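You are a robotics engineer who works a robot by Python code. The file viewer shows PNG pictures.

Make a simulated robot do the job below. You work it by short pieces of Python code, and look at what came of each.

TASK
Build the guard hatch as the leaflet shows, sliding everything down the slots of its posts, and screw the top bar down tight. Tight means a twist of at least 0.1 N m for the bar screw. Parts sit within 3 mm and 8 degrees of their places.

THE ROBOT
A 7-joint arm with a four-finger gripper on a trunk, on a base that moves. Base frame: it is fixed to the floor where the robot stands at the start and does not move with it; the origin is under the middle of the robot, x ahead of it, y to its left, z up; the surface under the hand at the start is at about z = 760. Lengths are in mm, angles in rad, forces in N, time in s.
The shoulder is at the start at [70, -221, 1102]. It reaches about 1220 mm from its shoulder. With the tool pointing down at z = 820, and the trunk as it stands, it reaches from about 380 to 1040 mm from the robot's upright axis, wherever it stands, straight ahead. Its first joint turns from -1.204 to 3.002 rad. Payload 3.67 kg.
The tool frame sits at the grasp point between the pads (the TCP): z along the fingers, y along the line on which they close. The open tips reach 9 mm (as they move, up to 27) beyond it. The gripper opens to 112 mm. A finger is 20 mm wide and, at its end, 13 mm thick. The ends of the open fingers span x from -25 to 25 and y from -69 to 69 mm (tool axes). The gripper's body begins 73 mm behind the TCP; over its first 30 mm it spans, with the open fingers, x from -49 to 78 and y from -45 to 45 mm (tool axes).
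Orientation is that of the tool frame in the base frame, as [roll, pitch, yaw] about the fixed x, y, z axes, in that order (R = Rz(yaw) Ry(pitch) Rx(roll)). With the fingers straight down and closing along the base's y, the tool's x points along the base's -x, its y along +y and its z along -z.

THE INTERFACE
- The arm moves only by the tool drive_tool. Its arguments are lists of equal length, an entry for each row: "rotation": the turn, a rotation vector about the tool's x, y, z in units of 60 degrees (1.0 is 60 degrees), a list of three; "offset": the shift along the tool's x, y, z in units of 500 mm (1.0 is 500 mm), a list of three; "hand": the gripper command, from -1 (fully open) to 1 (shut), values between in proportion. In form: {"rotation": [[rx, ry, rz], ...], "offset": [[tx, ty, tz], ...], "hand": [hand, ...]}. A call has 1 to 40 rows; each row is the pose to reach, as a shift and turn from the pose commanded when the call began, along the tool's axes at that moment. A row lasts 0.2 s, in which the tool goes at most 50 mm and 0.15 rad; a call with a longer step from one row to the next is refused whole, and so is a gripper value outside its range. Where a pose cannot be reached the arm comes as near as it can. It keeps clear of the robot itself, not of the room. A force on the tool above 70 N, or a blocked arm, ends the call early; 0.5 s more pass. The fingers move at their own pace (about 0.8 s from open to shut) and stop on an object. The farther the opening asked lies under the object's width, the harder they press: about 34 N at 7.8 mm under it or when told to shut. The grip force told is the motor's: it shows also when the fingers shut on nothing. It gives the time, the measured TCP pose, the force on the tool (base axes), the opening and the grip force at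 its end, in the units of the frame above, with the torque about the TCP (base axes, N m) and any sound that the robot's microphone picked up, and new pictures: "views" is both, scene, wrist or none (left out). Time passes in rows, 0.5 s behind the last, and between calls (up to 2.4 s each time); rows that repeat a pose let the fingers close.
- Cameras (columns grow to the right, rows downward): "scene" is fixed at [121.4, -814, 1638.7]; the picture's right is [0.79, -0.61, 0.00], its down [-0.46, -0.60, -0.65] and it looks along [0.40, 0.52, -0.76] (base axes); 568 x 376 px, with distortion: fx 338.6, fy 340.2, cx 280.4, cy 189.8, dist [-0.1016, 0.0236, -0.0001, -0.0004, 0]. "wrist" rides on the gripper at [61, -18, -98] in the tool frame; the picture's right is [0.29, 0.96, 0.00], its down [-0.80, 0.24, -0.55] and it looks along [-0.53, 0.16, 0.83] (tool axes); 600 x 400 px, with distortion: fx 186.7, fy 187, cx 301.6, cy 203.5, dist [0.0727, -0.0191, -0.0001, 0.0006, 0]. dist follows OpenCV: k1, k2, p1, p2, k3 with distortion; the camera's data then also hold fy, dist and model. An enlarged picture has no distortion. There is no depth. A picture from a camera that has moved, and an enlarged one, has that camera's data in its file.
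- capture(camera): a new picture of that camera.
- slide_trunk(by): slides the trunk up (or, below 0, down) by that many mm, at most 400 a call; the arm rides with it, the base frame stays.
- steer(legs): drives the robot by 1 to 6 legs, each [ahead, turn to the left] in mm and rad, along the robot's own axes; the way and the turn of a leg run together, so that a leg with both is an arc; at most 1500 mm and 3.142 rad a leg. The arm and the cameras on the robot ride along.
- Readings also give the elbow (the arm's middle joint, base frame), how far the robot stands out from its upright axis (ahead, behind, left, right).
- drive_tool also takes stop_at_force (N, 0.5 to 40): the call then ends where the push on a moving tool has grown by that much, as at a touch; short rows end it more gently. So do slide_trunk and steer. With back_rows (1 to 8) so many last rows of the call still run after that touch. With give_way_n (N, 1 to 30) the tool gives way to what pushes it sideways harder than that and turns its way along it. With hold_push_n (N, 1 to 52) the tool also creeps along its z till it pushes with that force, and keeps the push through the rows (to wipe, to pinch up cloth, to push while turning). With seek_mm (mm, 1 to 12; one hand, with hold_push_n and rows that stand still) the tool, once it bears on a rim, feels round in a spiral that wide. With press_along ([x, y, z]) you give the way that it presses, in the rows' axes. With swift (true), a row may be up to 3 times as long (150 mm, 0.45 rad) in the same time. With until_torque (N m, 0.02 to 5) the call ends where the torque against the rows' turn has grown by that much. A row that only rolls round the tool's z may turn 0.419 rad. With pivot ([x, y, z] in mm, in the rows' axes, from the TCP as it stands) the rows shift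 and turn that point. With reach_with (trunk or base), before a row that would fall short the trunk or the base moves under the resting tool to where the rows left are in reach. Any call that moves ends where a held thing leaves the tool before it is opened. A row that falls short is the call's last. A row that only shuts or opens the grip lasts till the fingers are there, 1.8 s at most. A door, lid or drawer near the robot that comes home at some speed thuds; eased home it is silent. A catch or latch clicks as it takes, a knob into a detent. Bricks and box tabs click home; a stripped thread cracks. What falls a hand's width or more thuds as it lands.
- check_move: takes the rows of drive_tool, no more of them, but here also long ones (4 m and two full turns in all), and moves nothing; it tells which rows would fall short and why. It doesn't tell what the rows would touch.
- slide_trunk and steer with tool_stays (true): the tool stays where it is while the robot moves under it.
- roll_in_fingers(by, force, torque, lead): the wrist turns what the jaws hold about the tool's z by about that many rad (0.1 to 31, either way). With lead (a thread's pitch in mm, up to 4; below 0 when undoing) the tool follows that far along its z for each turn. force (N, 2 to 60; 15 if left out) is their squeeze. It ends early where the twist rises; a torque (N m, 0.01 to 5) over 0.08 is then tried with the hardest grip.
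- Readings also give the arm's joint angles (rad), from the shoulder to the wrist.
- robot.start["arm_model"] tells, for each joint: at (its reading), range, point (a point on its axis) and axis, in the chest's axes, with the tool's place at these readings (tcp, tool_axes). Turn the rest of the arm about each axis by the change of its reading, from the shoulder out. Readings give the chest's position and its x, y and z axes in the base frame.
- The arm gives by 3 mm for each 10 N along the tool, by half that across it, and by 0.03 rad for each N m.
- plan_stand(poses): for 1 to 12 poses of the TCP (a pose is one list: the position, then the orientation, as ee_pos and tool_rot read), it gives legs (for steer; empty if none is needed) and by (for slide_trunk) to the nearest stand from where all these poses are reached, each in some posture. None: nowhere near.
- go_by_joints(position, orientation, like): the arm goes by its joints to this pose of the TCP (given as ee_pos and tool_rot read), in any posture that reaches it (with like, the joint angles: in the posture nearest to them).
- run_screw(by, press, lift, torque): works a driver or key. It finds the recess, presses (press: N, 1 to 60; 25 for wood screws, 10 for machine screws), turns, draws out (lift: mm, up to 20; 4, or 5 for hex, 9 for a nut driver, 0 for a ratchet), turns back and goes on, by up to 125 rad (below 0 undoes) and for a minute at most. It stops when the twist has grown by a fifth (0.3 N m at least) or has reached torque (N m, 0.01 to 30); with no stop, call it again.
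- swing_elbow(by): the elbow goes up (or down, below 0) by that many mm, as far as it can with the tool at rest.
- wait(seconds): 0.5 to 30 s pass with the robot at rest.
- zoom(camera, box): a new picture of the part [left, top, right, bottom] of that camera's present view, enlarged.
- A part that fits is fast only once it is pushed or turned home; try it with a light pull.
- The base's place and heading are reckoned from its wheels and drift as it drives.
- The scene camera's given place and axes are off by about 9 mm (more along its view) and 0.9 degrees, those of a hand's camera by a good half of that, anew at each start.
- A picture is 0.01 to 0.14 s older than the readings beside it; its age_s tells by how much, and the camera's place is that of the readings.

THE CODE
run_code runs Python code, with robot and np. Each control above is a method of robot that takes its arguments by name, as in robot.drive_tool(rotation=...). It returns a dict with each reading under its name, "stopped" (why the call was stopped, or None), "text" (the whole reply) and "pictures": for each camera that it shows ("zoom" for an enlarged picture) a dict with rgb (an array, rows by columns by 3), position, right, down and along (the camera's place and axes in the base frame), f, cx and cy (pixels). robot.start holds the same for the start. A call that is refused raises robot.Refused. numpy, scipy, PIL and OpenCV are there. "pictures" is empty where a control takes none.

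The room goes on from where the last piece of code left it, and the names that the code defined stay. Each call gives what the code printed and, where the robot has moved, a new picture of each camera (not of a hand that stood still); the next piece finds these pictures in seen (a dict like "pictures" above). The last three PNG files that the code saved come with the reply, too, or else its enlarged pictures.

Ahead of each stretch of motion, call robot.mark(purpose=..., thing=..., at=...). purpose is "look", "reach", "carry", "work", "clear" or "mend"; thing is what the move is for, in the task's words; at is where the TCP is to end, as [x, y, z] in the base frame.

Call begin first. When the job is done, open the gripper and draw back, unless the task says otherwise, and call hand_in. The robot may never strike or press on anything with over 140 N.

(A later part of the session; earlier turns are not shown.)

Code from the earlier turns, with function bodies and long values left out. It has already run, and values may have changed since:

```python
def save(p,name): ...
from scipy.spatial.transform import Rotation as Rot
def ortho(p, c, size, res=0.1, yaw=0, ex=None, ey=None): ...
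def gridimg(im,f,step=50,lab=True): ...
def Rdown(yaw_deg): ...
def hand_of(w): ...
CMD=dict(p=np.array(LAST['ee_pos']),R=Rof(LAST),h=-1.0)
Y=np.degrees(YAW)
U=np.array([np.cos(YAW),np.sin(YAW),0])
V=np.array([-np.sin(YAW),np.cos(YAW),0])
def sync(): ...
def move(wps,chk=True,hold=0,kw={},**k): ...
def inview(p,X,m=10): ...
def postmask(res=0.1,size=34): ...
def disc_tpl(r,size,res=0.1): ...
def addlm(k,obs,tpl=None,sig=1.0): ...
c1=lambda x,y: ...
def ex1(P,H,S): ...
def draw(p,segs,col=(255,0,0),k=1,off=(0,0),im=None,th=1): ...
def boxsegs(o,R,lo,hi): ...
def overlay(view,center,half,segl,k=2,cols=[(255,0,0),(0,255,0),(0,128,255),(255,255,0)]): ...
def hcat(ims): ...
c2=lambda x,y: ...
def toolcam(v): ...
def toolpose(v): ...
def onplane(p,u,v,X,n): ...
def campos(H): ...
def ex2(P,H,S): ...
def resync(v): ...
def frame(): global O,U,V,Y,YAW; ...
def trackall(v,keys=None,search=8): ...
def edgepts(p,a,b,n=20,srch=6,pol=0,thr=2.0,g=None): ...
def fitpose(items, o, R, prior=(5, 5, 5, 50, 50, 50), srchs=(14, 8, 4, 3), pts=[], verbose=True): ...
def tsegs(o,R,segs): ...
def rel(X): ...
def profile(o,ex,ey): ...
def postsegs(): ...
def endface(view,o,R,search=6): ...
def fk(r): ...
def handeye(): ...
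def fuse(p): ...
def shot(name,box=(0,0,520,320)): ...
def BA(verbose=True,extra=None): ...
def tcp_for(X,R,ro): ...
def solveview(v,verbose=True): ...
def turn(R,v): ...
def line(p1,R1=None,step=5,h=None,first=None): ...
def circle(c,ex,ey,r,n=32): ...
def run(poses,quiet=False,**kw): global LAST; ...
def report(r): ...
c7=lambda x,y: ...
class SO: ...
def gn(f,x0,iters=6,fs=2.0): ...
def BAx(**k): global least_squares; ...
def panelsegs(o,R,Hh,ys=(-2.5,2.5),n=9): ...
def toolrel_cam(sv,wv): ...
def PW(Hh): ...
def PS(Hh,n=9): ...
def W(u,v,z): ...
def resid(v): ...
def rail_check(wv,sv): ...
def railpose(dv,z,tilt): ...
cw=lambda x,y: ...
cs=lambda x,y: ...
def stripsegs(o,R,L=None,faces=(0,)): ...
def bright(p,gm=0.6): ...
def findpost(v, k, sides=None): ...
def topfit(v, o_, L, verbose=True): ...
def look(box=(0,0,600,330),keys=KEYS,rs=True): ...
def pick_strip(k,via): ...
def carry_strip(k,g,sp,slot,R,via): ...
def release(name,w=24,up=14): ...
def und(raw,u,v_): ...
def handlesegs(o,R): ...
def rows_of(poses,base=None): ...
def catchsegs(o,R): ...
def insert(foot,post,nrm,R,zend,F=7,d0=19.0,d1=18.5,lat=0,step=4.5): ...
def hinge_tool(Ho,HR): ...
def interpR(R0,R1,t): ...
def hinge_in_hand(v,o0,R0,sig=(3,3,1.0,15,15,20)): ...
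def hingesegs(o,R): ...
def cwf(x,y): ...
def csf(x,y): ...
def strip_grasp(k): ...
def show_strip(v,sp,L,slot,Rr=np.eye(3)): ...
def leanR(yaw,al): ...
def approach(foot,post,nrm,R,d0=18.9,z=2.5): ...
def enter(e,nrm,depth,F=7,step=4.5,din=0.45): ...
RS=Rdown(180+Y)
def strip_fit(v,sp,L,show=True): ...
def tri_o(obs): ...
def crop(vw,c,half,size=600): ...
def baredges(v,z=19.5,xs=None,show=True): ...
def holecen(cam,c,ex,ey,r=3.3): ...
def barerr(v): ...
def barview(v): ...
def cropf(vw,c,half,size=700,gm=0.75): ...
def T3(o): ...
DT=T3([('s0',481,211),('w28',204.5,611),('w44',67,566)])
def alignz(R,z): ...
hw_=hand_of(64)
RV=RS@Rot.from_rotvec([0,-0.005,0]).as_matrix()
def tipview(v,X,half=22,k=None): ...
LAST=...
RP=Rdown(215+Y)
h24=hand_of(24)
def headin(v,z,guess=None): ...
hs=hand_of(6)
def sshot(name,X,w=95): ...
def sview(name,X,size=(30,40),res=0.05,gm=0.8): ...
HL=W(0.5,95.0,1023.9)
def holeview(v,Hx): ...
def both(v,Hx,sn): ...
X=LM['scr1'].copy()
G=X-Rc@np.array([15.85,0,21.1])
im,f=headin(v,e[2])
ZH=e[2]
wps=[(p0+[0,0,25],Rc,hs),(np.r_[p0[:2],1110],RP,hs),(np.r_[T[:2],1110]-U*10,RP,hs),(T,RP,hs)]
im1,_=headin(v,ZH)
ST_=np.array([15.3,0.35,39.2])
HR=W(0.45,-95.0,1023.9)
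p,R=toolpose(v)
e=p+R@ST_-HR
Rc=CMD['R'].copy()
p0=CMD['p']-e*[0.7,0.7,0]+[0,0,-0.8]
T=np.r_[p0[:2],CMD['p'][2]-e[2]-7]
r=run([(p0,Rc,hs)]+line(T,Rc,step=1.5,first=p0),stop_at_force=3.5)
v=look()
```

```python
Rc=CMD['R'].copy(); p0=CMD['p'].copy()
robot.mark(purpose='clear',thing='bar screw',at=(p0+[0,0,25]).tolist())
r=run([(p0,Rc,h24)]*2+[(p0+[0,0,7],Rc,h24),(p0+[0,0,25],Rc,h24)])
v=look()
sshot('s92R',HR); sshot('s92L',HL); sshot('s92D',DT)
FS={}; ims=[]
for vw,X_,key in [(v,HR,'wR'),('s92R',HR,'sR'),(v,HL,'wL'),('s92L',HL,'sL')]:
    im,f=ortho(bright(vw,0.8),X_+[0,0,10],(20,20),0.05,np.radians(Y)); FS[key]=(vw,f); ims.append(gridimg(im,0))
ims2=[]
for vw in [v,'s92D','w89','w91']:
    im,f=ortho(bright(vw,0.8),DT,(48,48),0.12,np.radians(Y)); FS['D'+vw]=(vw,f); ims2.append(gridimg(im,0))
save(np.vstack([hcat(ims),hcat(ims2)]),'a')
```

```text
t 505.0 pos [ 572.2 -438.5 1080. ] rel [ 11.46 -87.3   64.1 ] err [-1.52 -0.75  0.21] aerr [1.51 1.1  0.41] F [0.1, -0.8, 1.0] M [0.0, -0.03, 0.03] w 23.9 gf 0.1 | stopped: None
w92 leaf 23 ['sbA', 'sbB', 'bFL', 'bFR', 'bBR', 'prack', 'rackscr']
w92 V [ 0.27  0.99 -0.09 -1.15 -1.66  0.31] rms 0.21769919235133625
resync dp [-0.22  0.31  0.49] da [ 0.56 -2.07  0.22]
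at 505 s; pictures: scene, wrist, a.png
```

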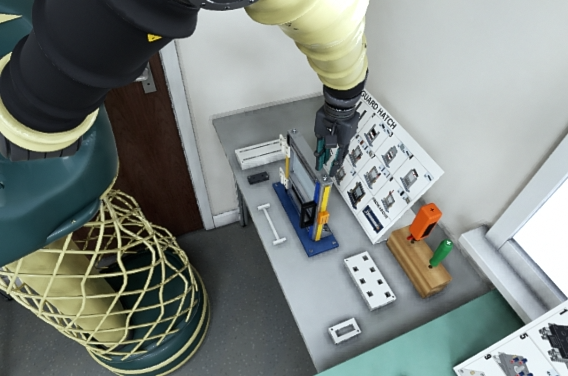

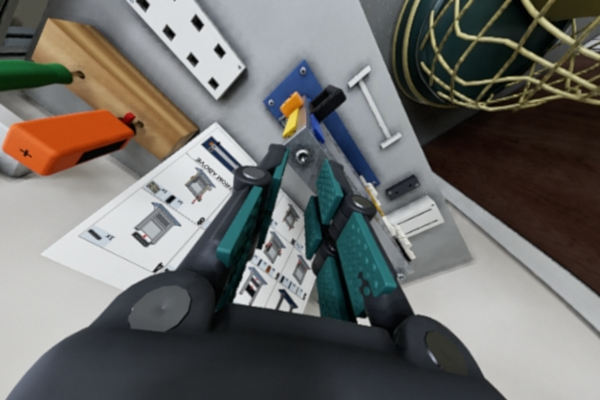

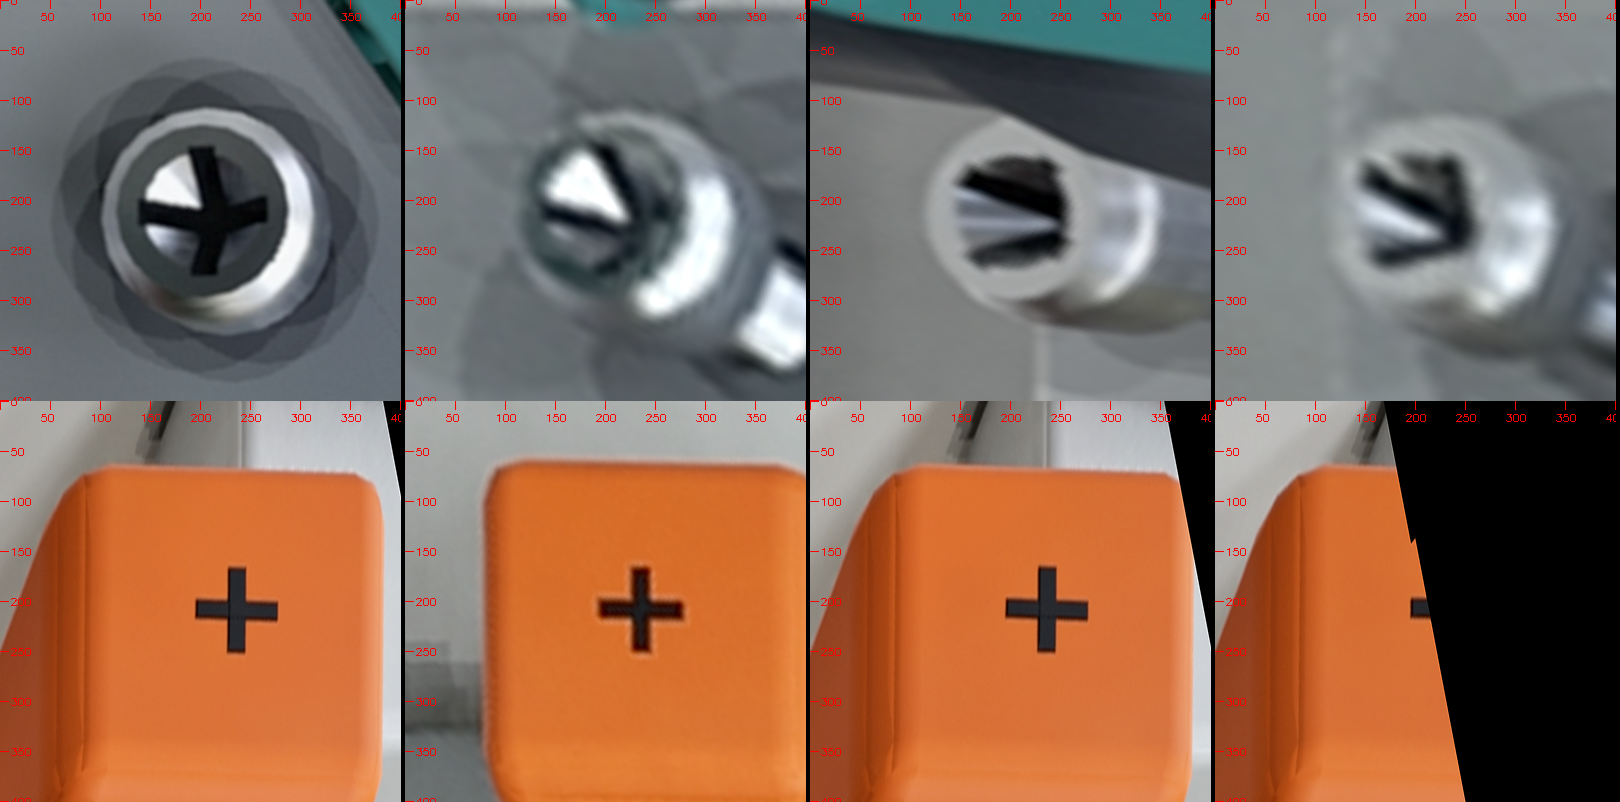

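```python
SL=W(-0.03,94.9,1033.9); SR=W(-0.05,-95.1,1033.9)
DT2=FS['D'+v][1](236,209); DS2=W(229.7,-248.3,829); print(rel(DT2))
ax=(DS2-DT2)/np.linalg.norm(DS2-DT2)
RD=alignz(Rdown(180+Y-1.3),ax); GD=DT2+ax*53
robot.mark(purpose='reach',thing='electric driver',at=GD.tolist())
wps=[(CMD['p']+U*25-V*15+[0,0,8],interpR(CMD['R'],RD,0.12),hand_of(30)),(GD-ax*135,RD,hw_),(GD-ax*50,RD,hw_),(GD,RD,hw_)]
r=move(wps,rad=[15,40,10])
v=look()
p,R=toolpose(v); print(R.T@(DT2-p),R.T@(DS2-p))
def drvview(v,zt):
    tc=toolcam(v); tc['rgb']=bright(v,0.7)['rgb']
    im,f=ortho(tc,np.array([0,0,zt]),(48,48),0.12,ex=np.array([0,1.,0]),ey=np.array([1.,0,0]))
    im2,f2=ortho(tc,np.array([20,0,5]),(60,140),0.15,ex=np.array([0,1.,0]),ey=np.array([0,0,1.]))
    im3,f3=ortho(tc,np.array([0,0,150.]),(30,110),0.12,ex=np.array([0,1.,0]),ey=np.array([0,0,1.]))
    return hcat([gridimg(im,0),gridimg(im2,0),gridimg(im3,0)])
save(drvview(v,(R.T@(DT2-p))[2]),'a')
```

```text
[ 227.73 -251.94  -30.95]
t 507.9 pos [ 737.8 -653.9  931.8] rel [ 228.44 -250.82  -84.1 ] err [ 0.01 -0.12 -0.17] aerr [-5.48  2.77  5.74] F [-0.2, 0.7, 0.6] M [0.01, -0.03, -0.01] w 63.9 gf 0.0 | stopped: None
w93 leaf 24 []
w93 V [-0.21  0.16  0.2   0.02  0.19  0.69] rms 0.5501574653719287
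resync dp [ 0.   -1.04  0.47] da [-5.59  2.47  6.27]
[  0.35   0.67 -52.52] [  0.21   1.61 103.49]
at 508 s; pictures: scene, wrist, a.png
```

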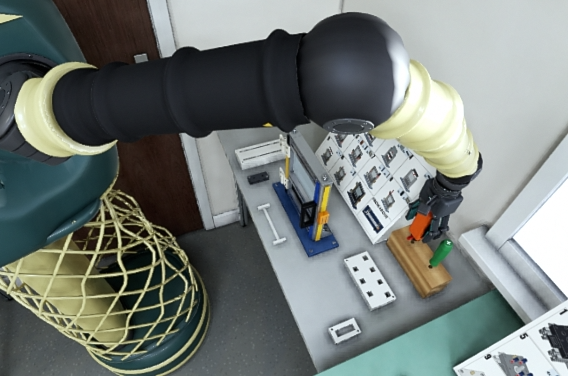

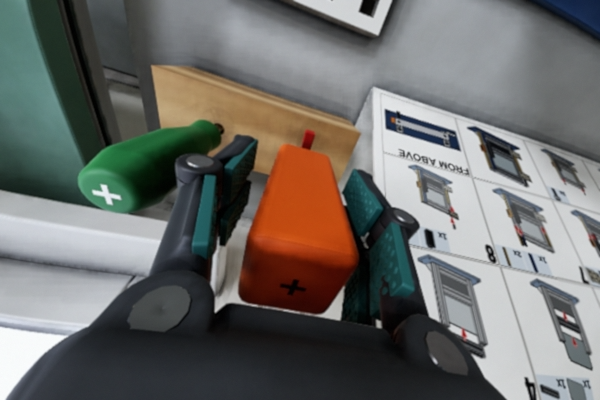

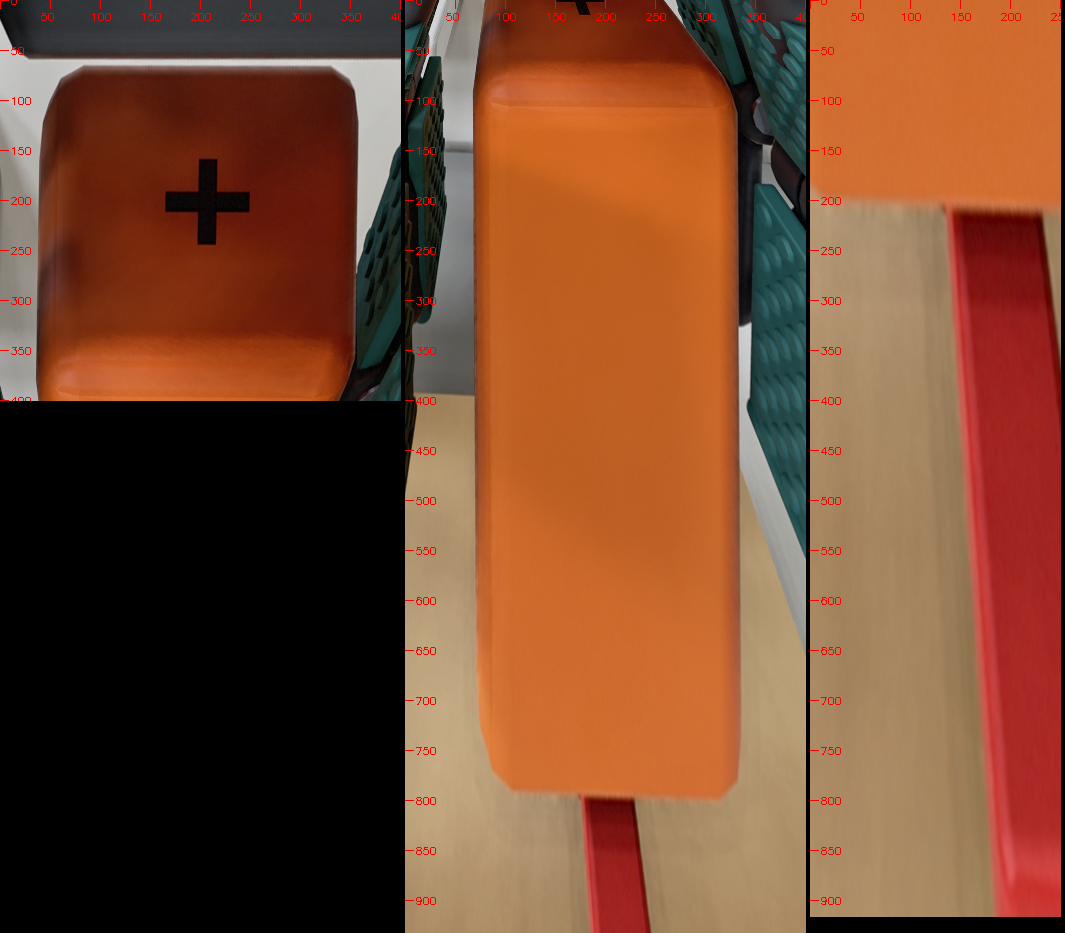

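```python
Rc=CMD['R'].copy(); g=CMD['p']+Rc@np.array([0,0.9,0])
r=run([(g,Rc,hand_of(52))]+[(g,Rc,1.0)]*3)
assert 39<r['width']<45
TIP=np.array([0.1,0.3,169.0])
T=SR+[0,0,9]-RS@TIP
robot.mark(purpose='carry',thing='electric driver',at=T.tolist())
wps=[(g-ax*85,Rc,1.0),(g-ax*85+[0,0,200],RS,1.0),(T+[0,0,45],RS,1.0),(T,RS,1.0)]
r=move(wps,rad=[5,80,22],vmax=40,acc=0.26)
v=look()
print(LAST["joints allow a turn about the tool's z of"],LAST['joint angles'])
save(drvview(v,-52.5),'b')
def tip2(v,X,sn):
    p,R=toolpose(v); t=p+R@TIP; print('tip-target',rel(t)-rel(X),'lean',np.round(R[:2,2]*1e3,1))
    sshot(sn,X); im,f=sview(sn,t,(24,40),0.05,0.8)
    im2=overlay(bright(sn,0.8),X+[0,0,3],22,[circle(t,U,V,0.6),circle(X,U,V,4.1)],7)
    im3=overlay(bright(v,0.8),X,16,[circle(t,U,V,0.6),circle(X,U,V,4.1)],4)
    save(hcat([im,im2,im3]),'a')
tip2(v,SR,'s94')
```

```text
t 509.8 pos [ 738.7 -653.6  931.3] rel [ 229.23 -250.29  -84.6 ] err [ 0.65  0.36 -1.15] aerr [ 0.79 -0.94 -6.52] F [-0.6, 0.0, -0.5] M [-0.05, -0.01, 0.01] w 42.3 gf 33.4 | stopped: None
   mean force : [0.05, -0.42, -0.11]
t 514.6 pos [ 559.8 -441.3 1212.2] rel [  0.25 -93.31 196.3 ] err [0.75 1.97 0.3 ] aerr [ 3.14  5.35 -4.02] F [-0.2, -0.3, -3.1] M [0.02, 0.03, 0.03] w 42.3 gf 34.3 | stopped: None
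w94 leaf 1 ['sbA', 'sbB', 'bFL', 'bFR', 'bBR', 'prack', 'rackscr']
w94 V [ 0.11  0.23 -0.38 -0.03 -0.52 -0.42] rms 0.1607283315189827
resync dp [1.72 1.47 0.01] da [ 3.51  3.65 -4.63]
[2.793, -3.316] [2.915, 0.321, -0.284, 2.115, -0.349, -0.745, 0.178]
tip-target [0.51 2.29 9.02] lean [-3.6  3.5]
at 515 s; pictures: scene, wrist, b.png, a.png
```

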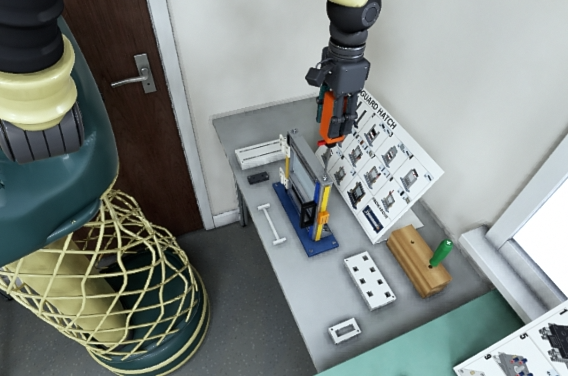

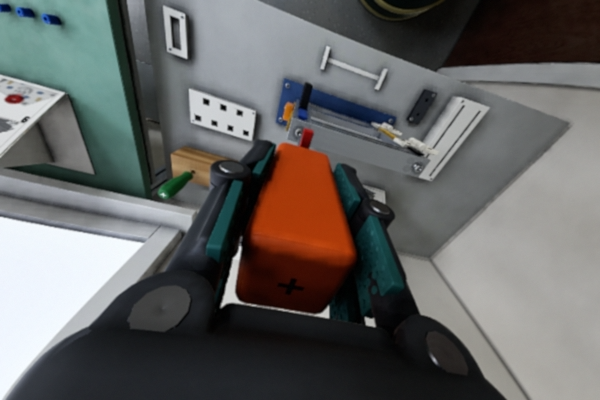

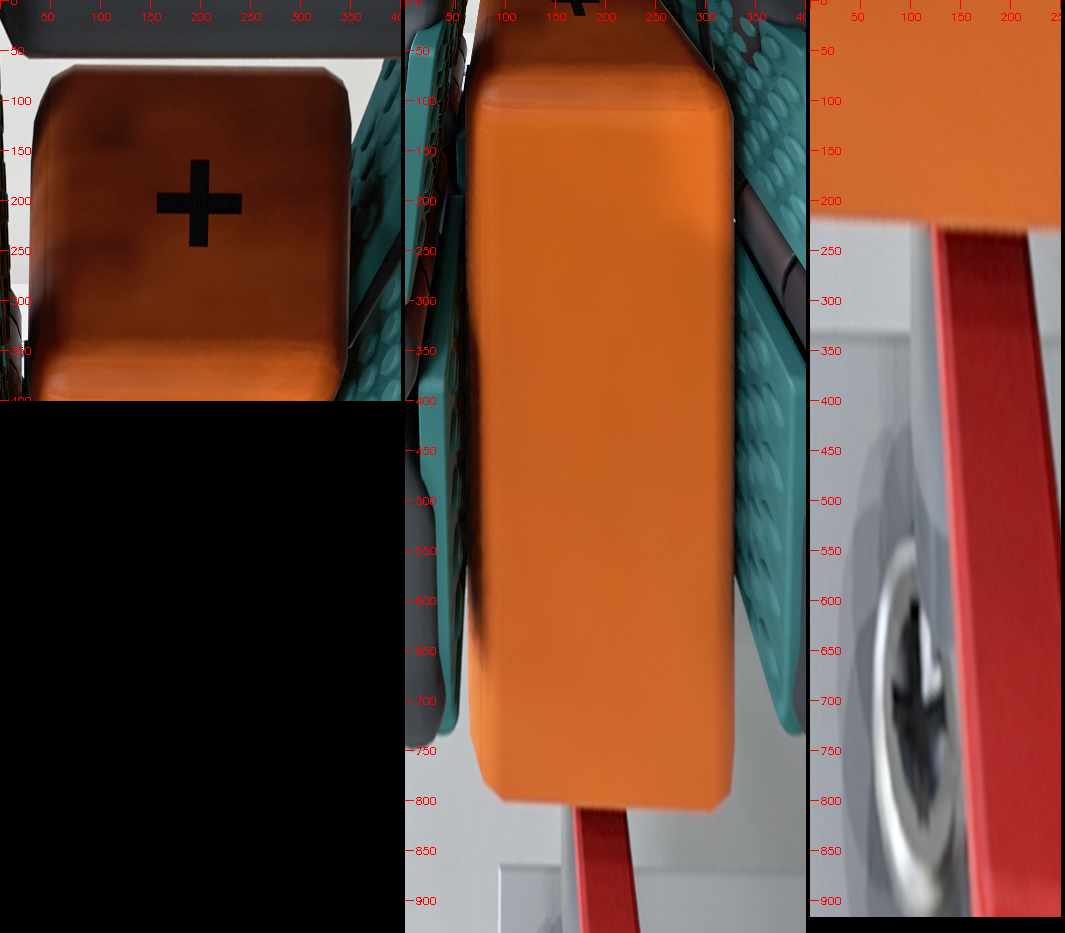

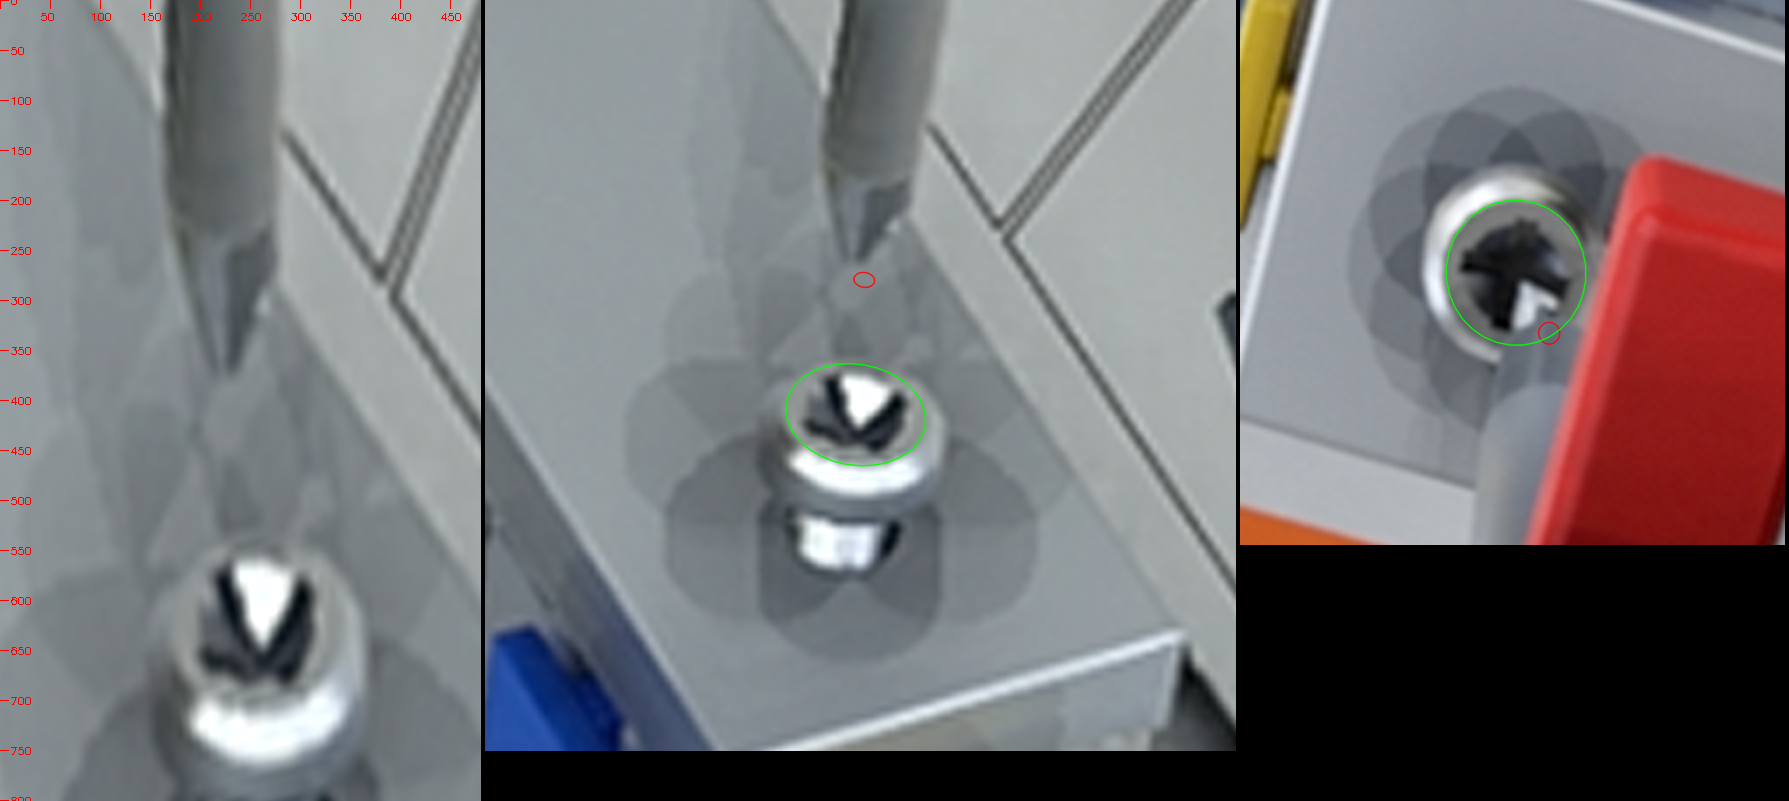

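```python
TIP=np.array([1.1,0.35,168.2])
T=SR+[0,0,5]-RV@TIP
r=run(line(T,RV,step=2.5))
v=look(); tip2(v,SR,'s95')
p,R=toolpose(v); e=p+R@TIP-SR
if np.hypot(*e[:2])<1.6:
    robot.mark(purpose='work',thing='bar screw',at=(T+[0,0,-15]).tolist())
    r=robot.run_screw(by=125,press=15,lift=6,torque=0.5); LAST=r
    print(r['text'])
    v=look(); tip2(v,SR+[0,0,-6],'s96')
```

```text
t 515.6 pos [ 557.  -443.6 1207. ] rel [ -1.84 -96.27 191.1 ] err [-2.19 -0.24 -0.1 ] aerr [-1.8  -0.54  3.97] F [0.6, -0.1, -2.9] M [0.02, 0.01, -0.06] w 42.3 gf 34.1 | stopped: None
w95 leaf 1 ['sbA', 'sbB', 'bFL', 'bFR', 'bBR', 'prack', 'rackscr']
w95 V [ 0.47  0.24 -0.07  0.3  -1.07  0.36] rms 0.15967509540062796
resync dp [-0.07 -0.64  0.22] da [-1.69 -2.01  3.83]
tip-target [ 0.5  -0.83  5.21] lean [ 6.8 -3. ]
clock: 542.7
ee_pos: [559.5, -441.7, 1190.3]
tool_rot: [-3.14, 0.014, 2.89]
ft_force: [0.6, -0.2, -3.0]
moment: [-0.04, -0.01, -0.02]
width: 42.0
grasp_force: 33.1
joint angles: [2.889, 0.321, -0.293, 2.143, -0.36, -0.674, 0.161]
elbow: [226.3, -397.4, 1759.5]
trunk travel left (down, up): [-743.0, 97.0]
robot x, y, heading: [0.2, 3.9, -0.001]
stands out: [614.0, 280.0, 300.0, 491.0]
chest position: [-0.9, -1.2, 1294.0]
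chest axes: [[1.0, 0.0, -0.0002], [0.0, 1.0, 0.0004], [0.0002, -0.0004, 1.0]]
stops so far: 1, the hardest at 100 N
stopped: the force on the tool passed its limit at 100 N (the readings are from after the stop); the commanded pose is now the measured one
turned: 0.0
w96 leaf 0 ['sbA', 'sbB', 'bFL', 'bFR', 'bBR', 'prack', 'rackscr']
w96 V [-0.25  0.02 -0.28 -0.61  0.39  0.82] rms 0.2314635056709068
resync dp [  0.49   1.93 -16.98] da [-3.11 -6.7  14.46]
tip-target [ 1.68  0.98 -5.76] lean [13.6 -6. ]
at 543 s; hardest force stop 100 N; pictures: scene, wrist, a.png
```

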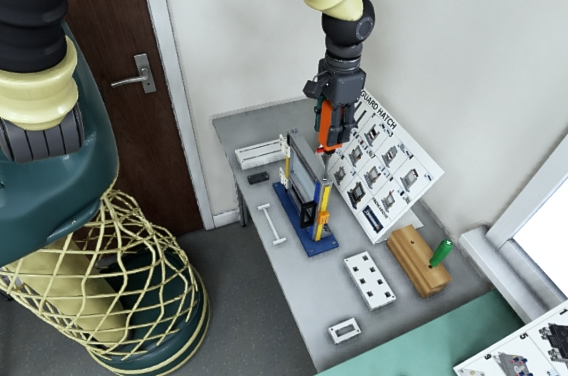

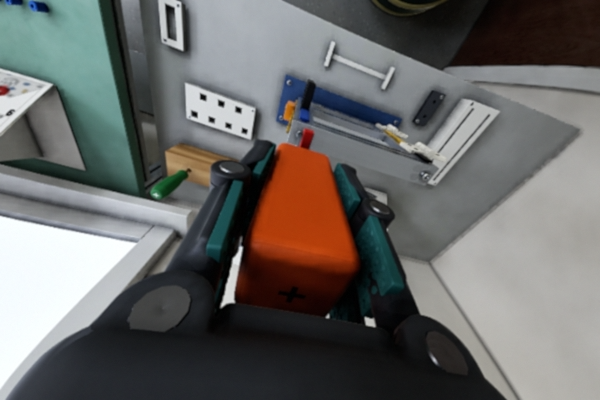

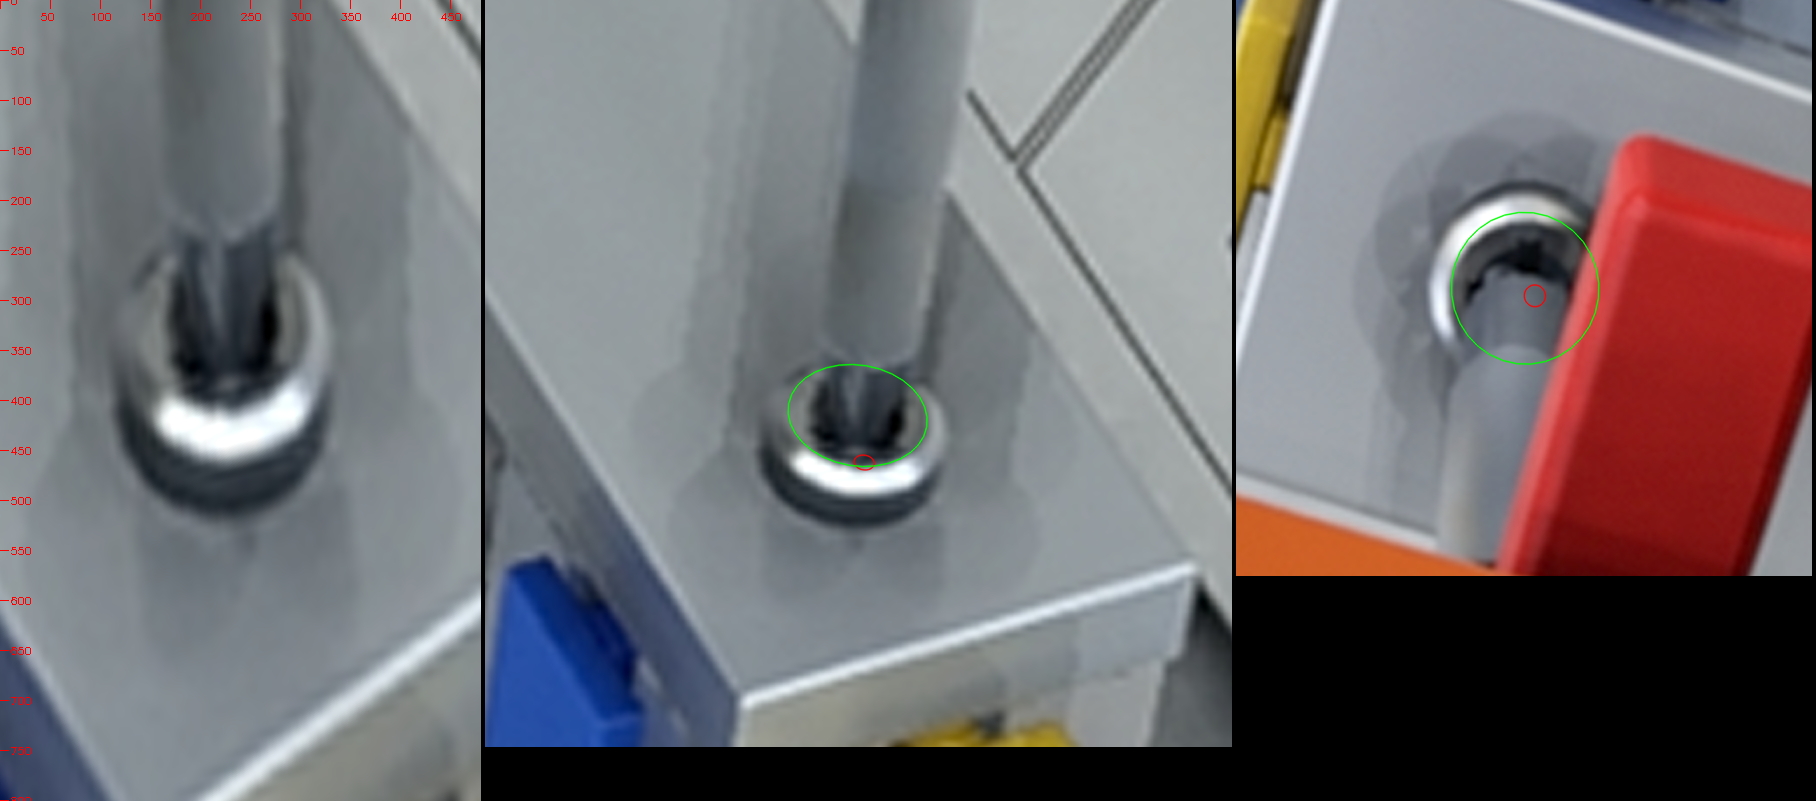

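```python
print({k:r[k] for k in r if k not in('pictures','text')})
ims=[]
for vw,z in [('w92',10),('w94',10),('w95',10),('w96',4)]:
    im,f=ortho(bright(vw,0.6),W(0,-95.05,1023.9+z),(20,20),0.05,np.radians(Y)); ims.append(gridimg(im,0))
ims2=[]
for vw,z in [('s92R',10),('s95',10),('s96',4),('s96',0)]:
    im,f=ortho(bright(vw,0.7),W(0,-95.05,1023.9+z),(20,20),0.05,np.radians(Y)); ims2.append(gridimg(im,0))
save(np.vstack([hcat(ims),hcat(ims2)]),'a')
save(hcat([drvview('w95',-52.5),drvview('w96',-52.5)]),'b')
save(hcat([sview(s,W(0,-95.05,1028),(24,40),0.05,0.8)[0] for s in('s92R','s95','s96')]),'c')
```

```text
{'stopped': 'the force on the tool passed its limit at 100 N (the readings are from after the stop); the commanded pose is now the measured one', 'clock': 542.7, 'ee_pos': [559.5, -441.7, 1190.3], 'tool_rot': [-3.14, 0.014, 2.89], 'ft_force': [0.6, -0.2, -3.0], 'moment': [-0.04, -0.01, -0.02], 'width': 42.0, 'grasp_force': 33.1, 'joint angles': [2.889, 0.321, -0.293, 2.143, -0.36, -0.674, 0.161], 'elbow': [226.3, -397.4, 1759.5], 'trunk travel left (down, up)': [-743.0, 97.0], 'robot x, y, heading': [0.2, 3.9, -0.001], 'stands out': [614.0, 280.0, 300.0, 491.0], 'chest position': [-0.9, -1.2, 1294.0], 'chest axes': [[1.0, 0.0, -0.0002], [0.0, 1.0, 0.0004], [0.0002, -0.0004, 1.0]], 'stops so far': '1, the hardest at 100 N', 'turned': 0.0}
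at 543 s; pictures: a.png, c.png
```

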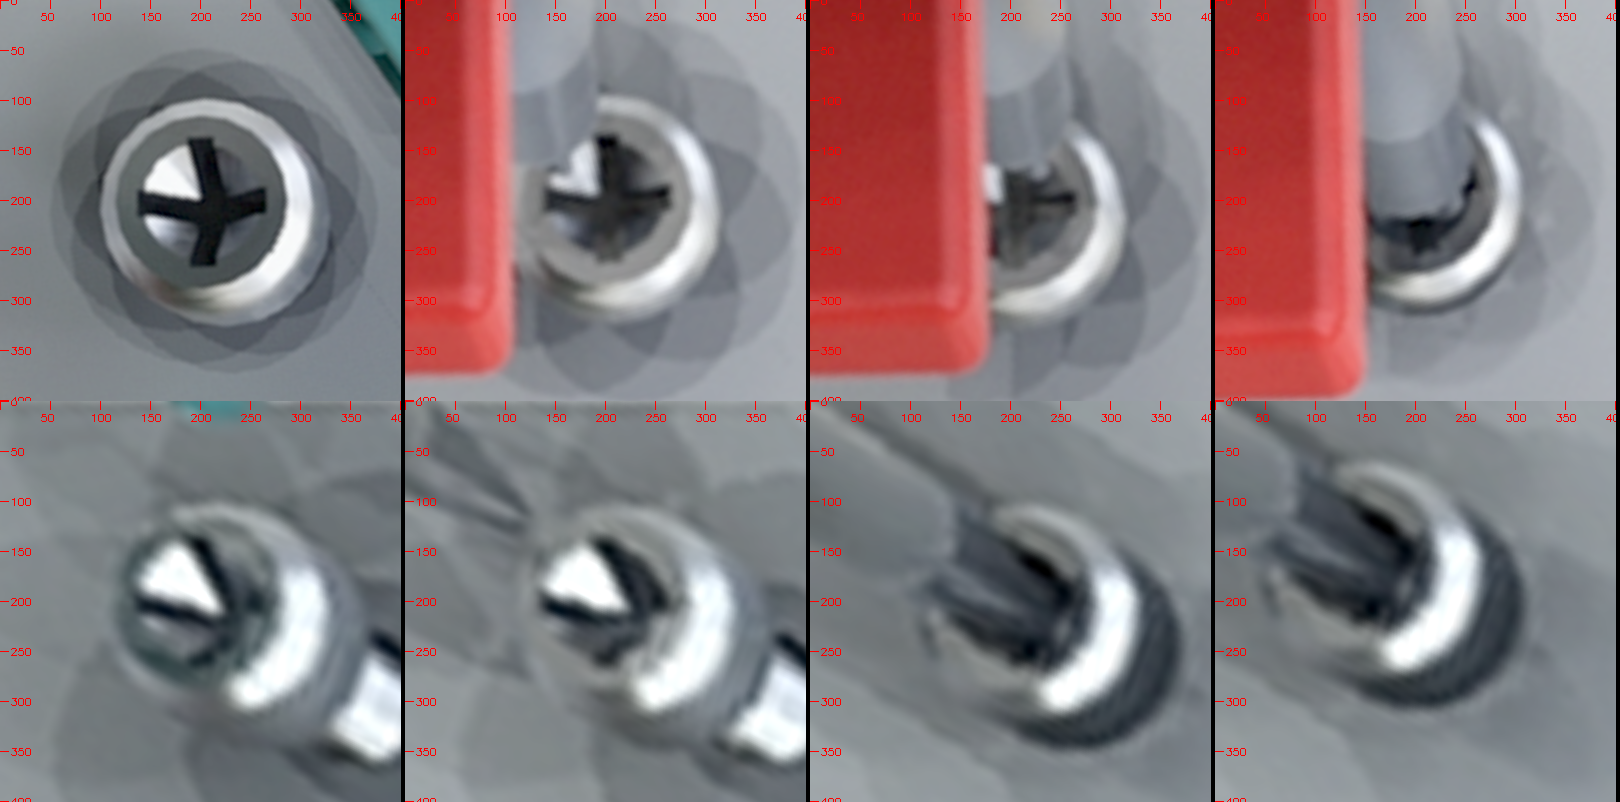

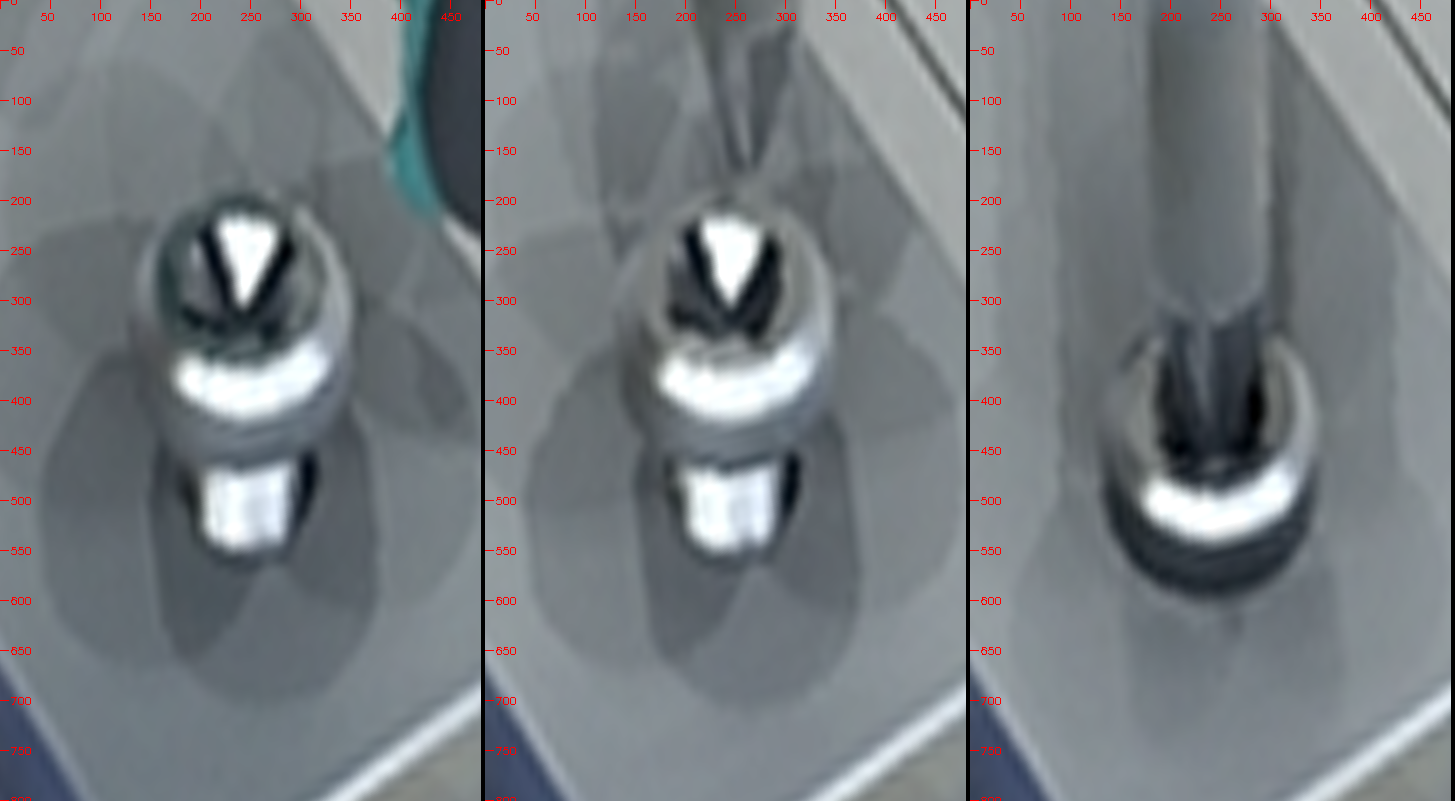

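```python
def fm(r): 
    F=np.array(r.get('mean force',r['ft_force'])); print('   push %.1f'%(F[2]+3.0),'F',F,'M',r['moment'],{k:r[k] for k in r if 'sound' in k or 'heard' in k}); return F[2]+3.0
robot.mark(purpose='work',thing='bar screw',at=(CMD['p']+[0,0,-2]).tolist())
Rc=CMD['R'].copy(); p0=CMD['p'].copy()
r=run([(p0+[0,0,-z],Rc,1.0) for z in(0.5,1.0,1.4,1.4,1.4)]); f_=fm(r)
if f_<3.5:
    p0=CMD['p'].copy(); dz=min(1.2,(5-f_)*0.3)
    r=run([(p0+[0,0,-dz],Rc,1.0)]*3); f_=fm(r)
v=look(rs=False); tip2(v,SR+[0,0,-6.2],'s97')
save(drvview(v,-52.5),'b')
```

```text
t 543.7 pos [ 559.  -441.6 1190.1] rel [ -0.44 -93.81 174.2 ] err [-0.6   0.47  1.16] aerr [ 1.59 -1.79 -0.3 ] F [0.3, -0.1, 0.1] M [0.01, -0.08, 0.02] w 42.0 gf 32.9 | stopped: None
   mean force : [0.09, 0.05, 0.73]
   stops so far : 1, the hardest at 100 N
   push 3.7 F [0.09 0.05 0.73] M [0.01, -0.08, 0.02] {}
w97 leaf 1 ['sbA', 'sbB', 'bFL', 'bFR', 'bBR', 'prack', 'rackscr']
w97 V [ 0.   -0.15  0.14 -0.5  -1.25 -0.14] rms 0.30660696076480254
tip-target [ 1.53  1.15 -6.07] lean [18.  -4.2]
at 544 s; pictures: scene, wrist, a.png, b.png
```

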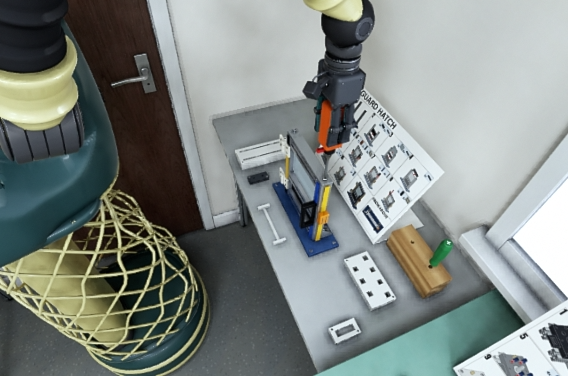

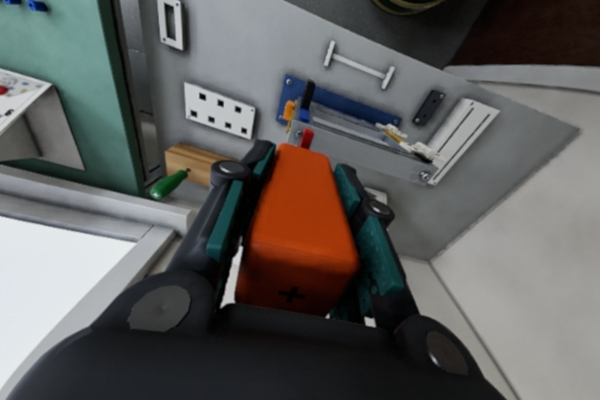

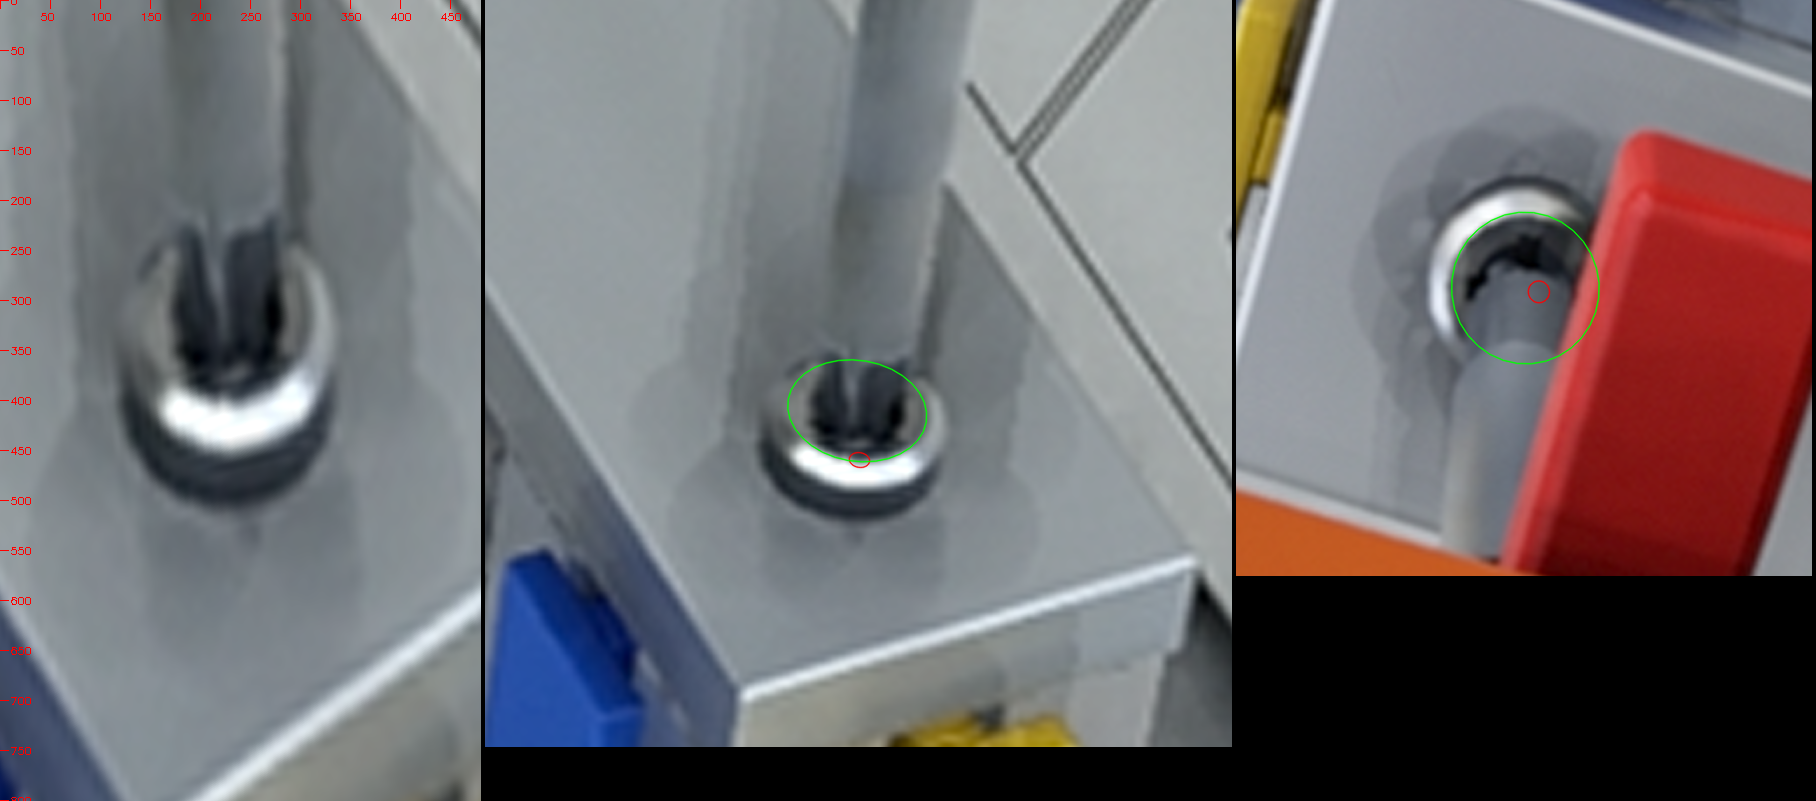

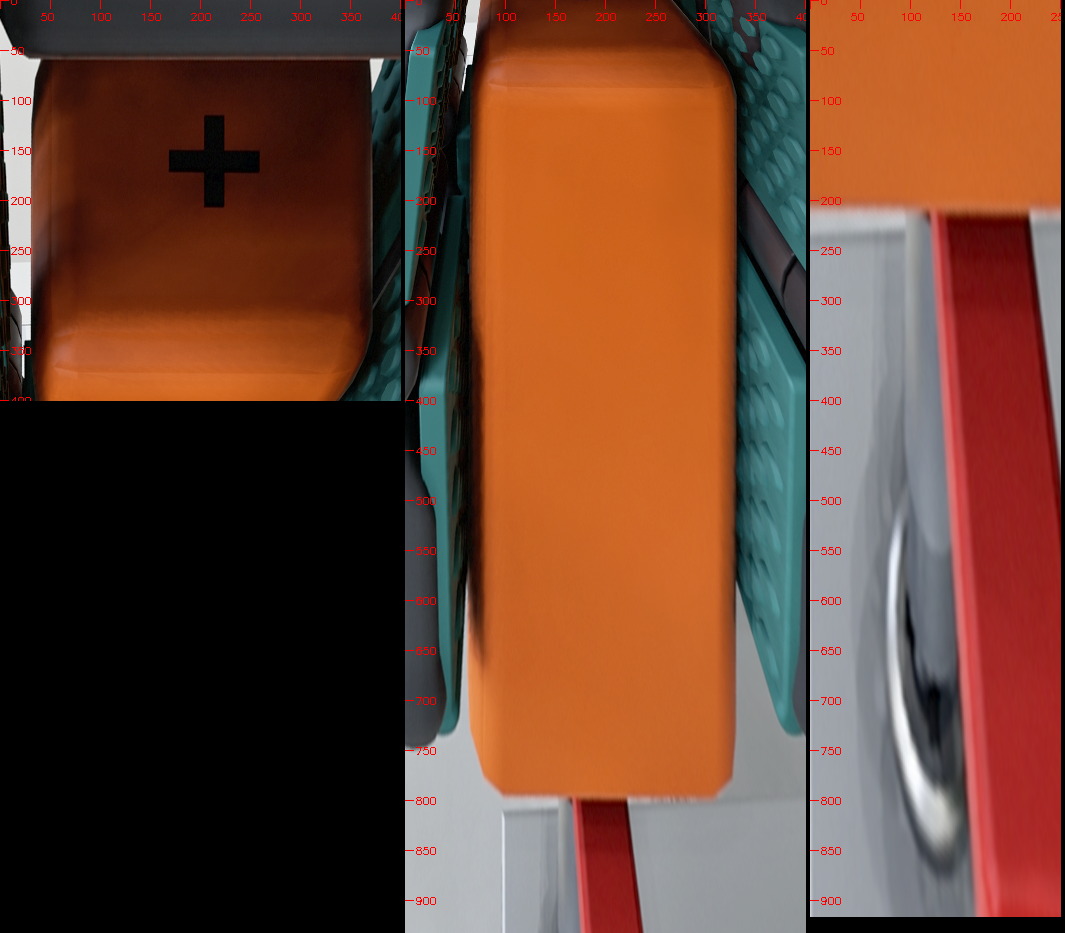

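```python
def rollrows(ax_pt,ang,n,dz=0,hold=2):
    p0,R0=CMD['p'].copy(),CMD['R'].copy(); out=[]
    for i in range(1,n+1):
        Q=Rot.from_rotvec([0,0,-ang*i/n]).as_matrix()
        out.append((ax_pt+Q@(p0-ax_pt)+[0,0,dz*i/n],Q@R0,CMD['h']))
    return out+[out[-1]]*hold
p,R=toolpose(v); axp=SR+(CMD['p']-p)*[1,1,0]
def headview(v,X,sn):
    sshot(sn,X)
    a=[gridimg(ortho(bright(v,0.6),X,(20,20),0.05,np.radians(Y))[0],0),gridimg(ortho(bright(sn,0.7),X,(20,20),0.05,np.radians(Y))[0],0),sview(sn,X,(20,20),0.05,0.8)[0]]
    return hcat(a)
XR=W(0,-95.05,1027.8)
im0=headview(v,XR,'s97b')
r=run(rollrows(axp,0.62,8),until_torque=0.12); fm(r)
v=look(rs=False)
save(np.vstack([im0,headview(v,XR,'s98')]),'a')
```

```text
t 546.2 pos [ 559.2 -442.5 1187.8] rel [ -0.01 -94.62 171.9 ] err [-0.92 -0.44 -1.14] aerr [ 8.71 -3.11 -0.24] F [0.5, 1.2, -2.1] M [0.2, -0.11, 0.01] w 42.0 gf 33.2 | stopped: None
   mean force : [0.53, 0.76, -2.0]
   stops so far : 1, the hardest at 100 N
   push 1.0 F [ 0.53  0.76 -2.  ] M [0.2, -0.11, 0.01] {}
w98 leaf 28 ['sbA', 'bFL', 'bFR']
w98 V [ 0.2   0.36  0.63 -2.29  1.62  0.31] rms 0.2647615835041393
at 546 s; pictures: scene, wrist, a.png
```

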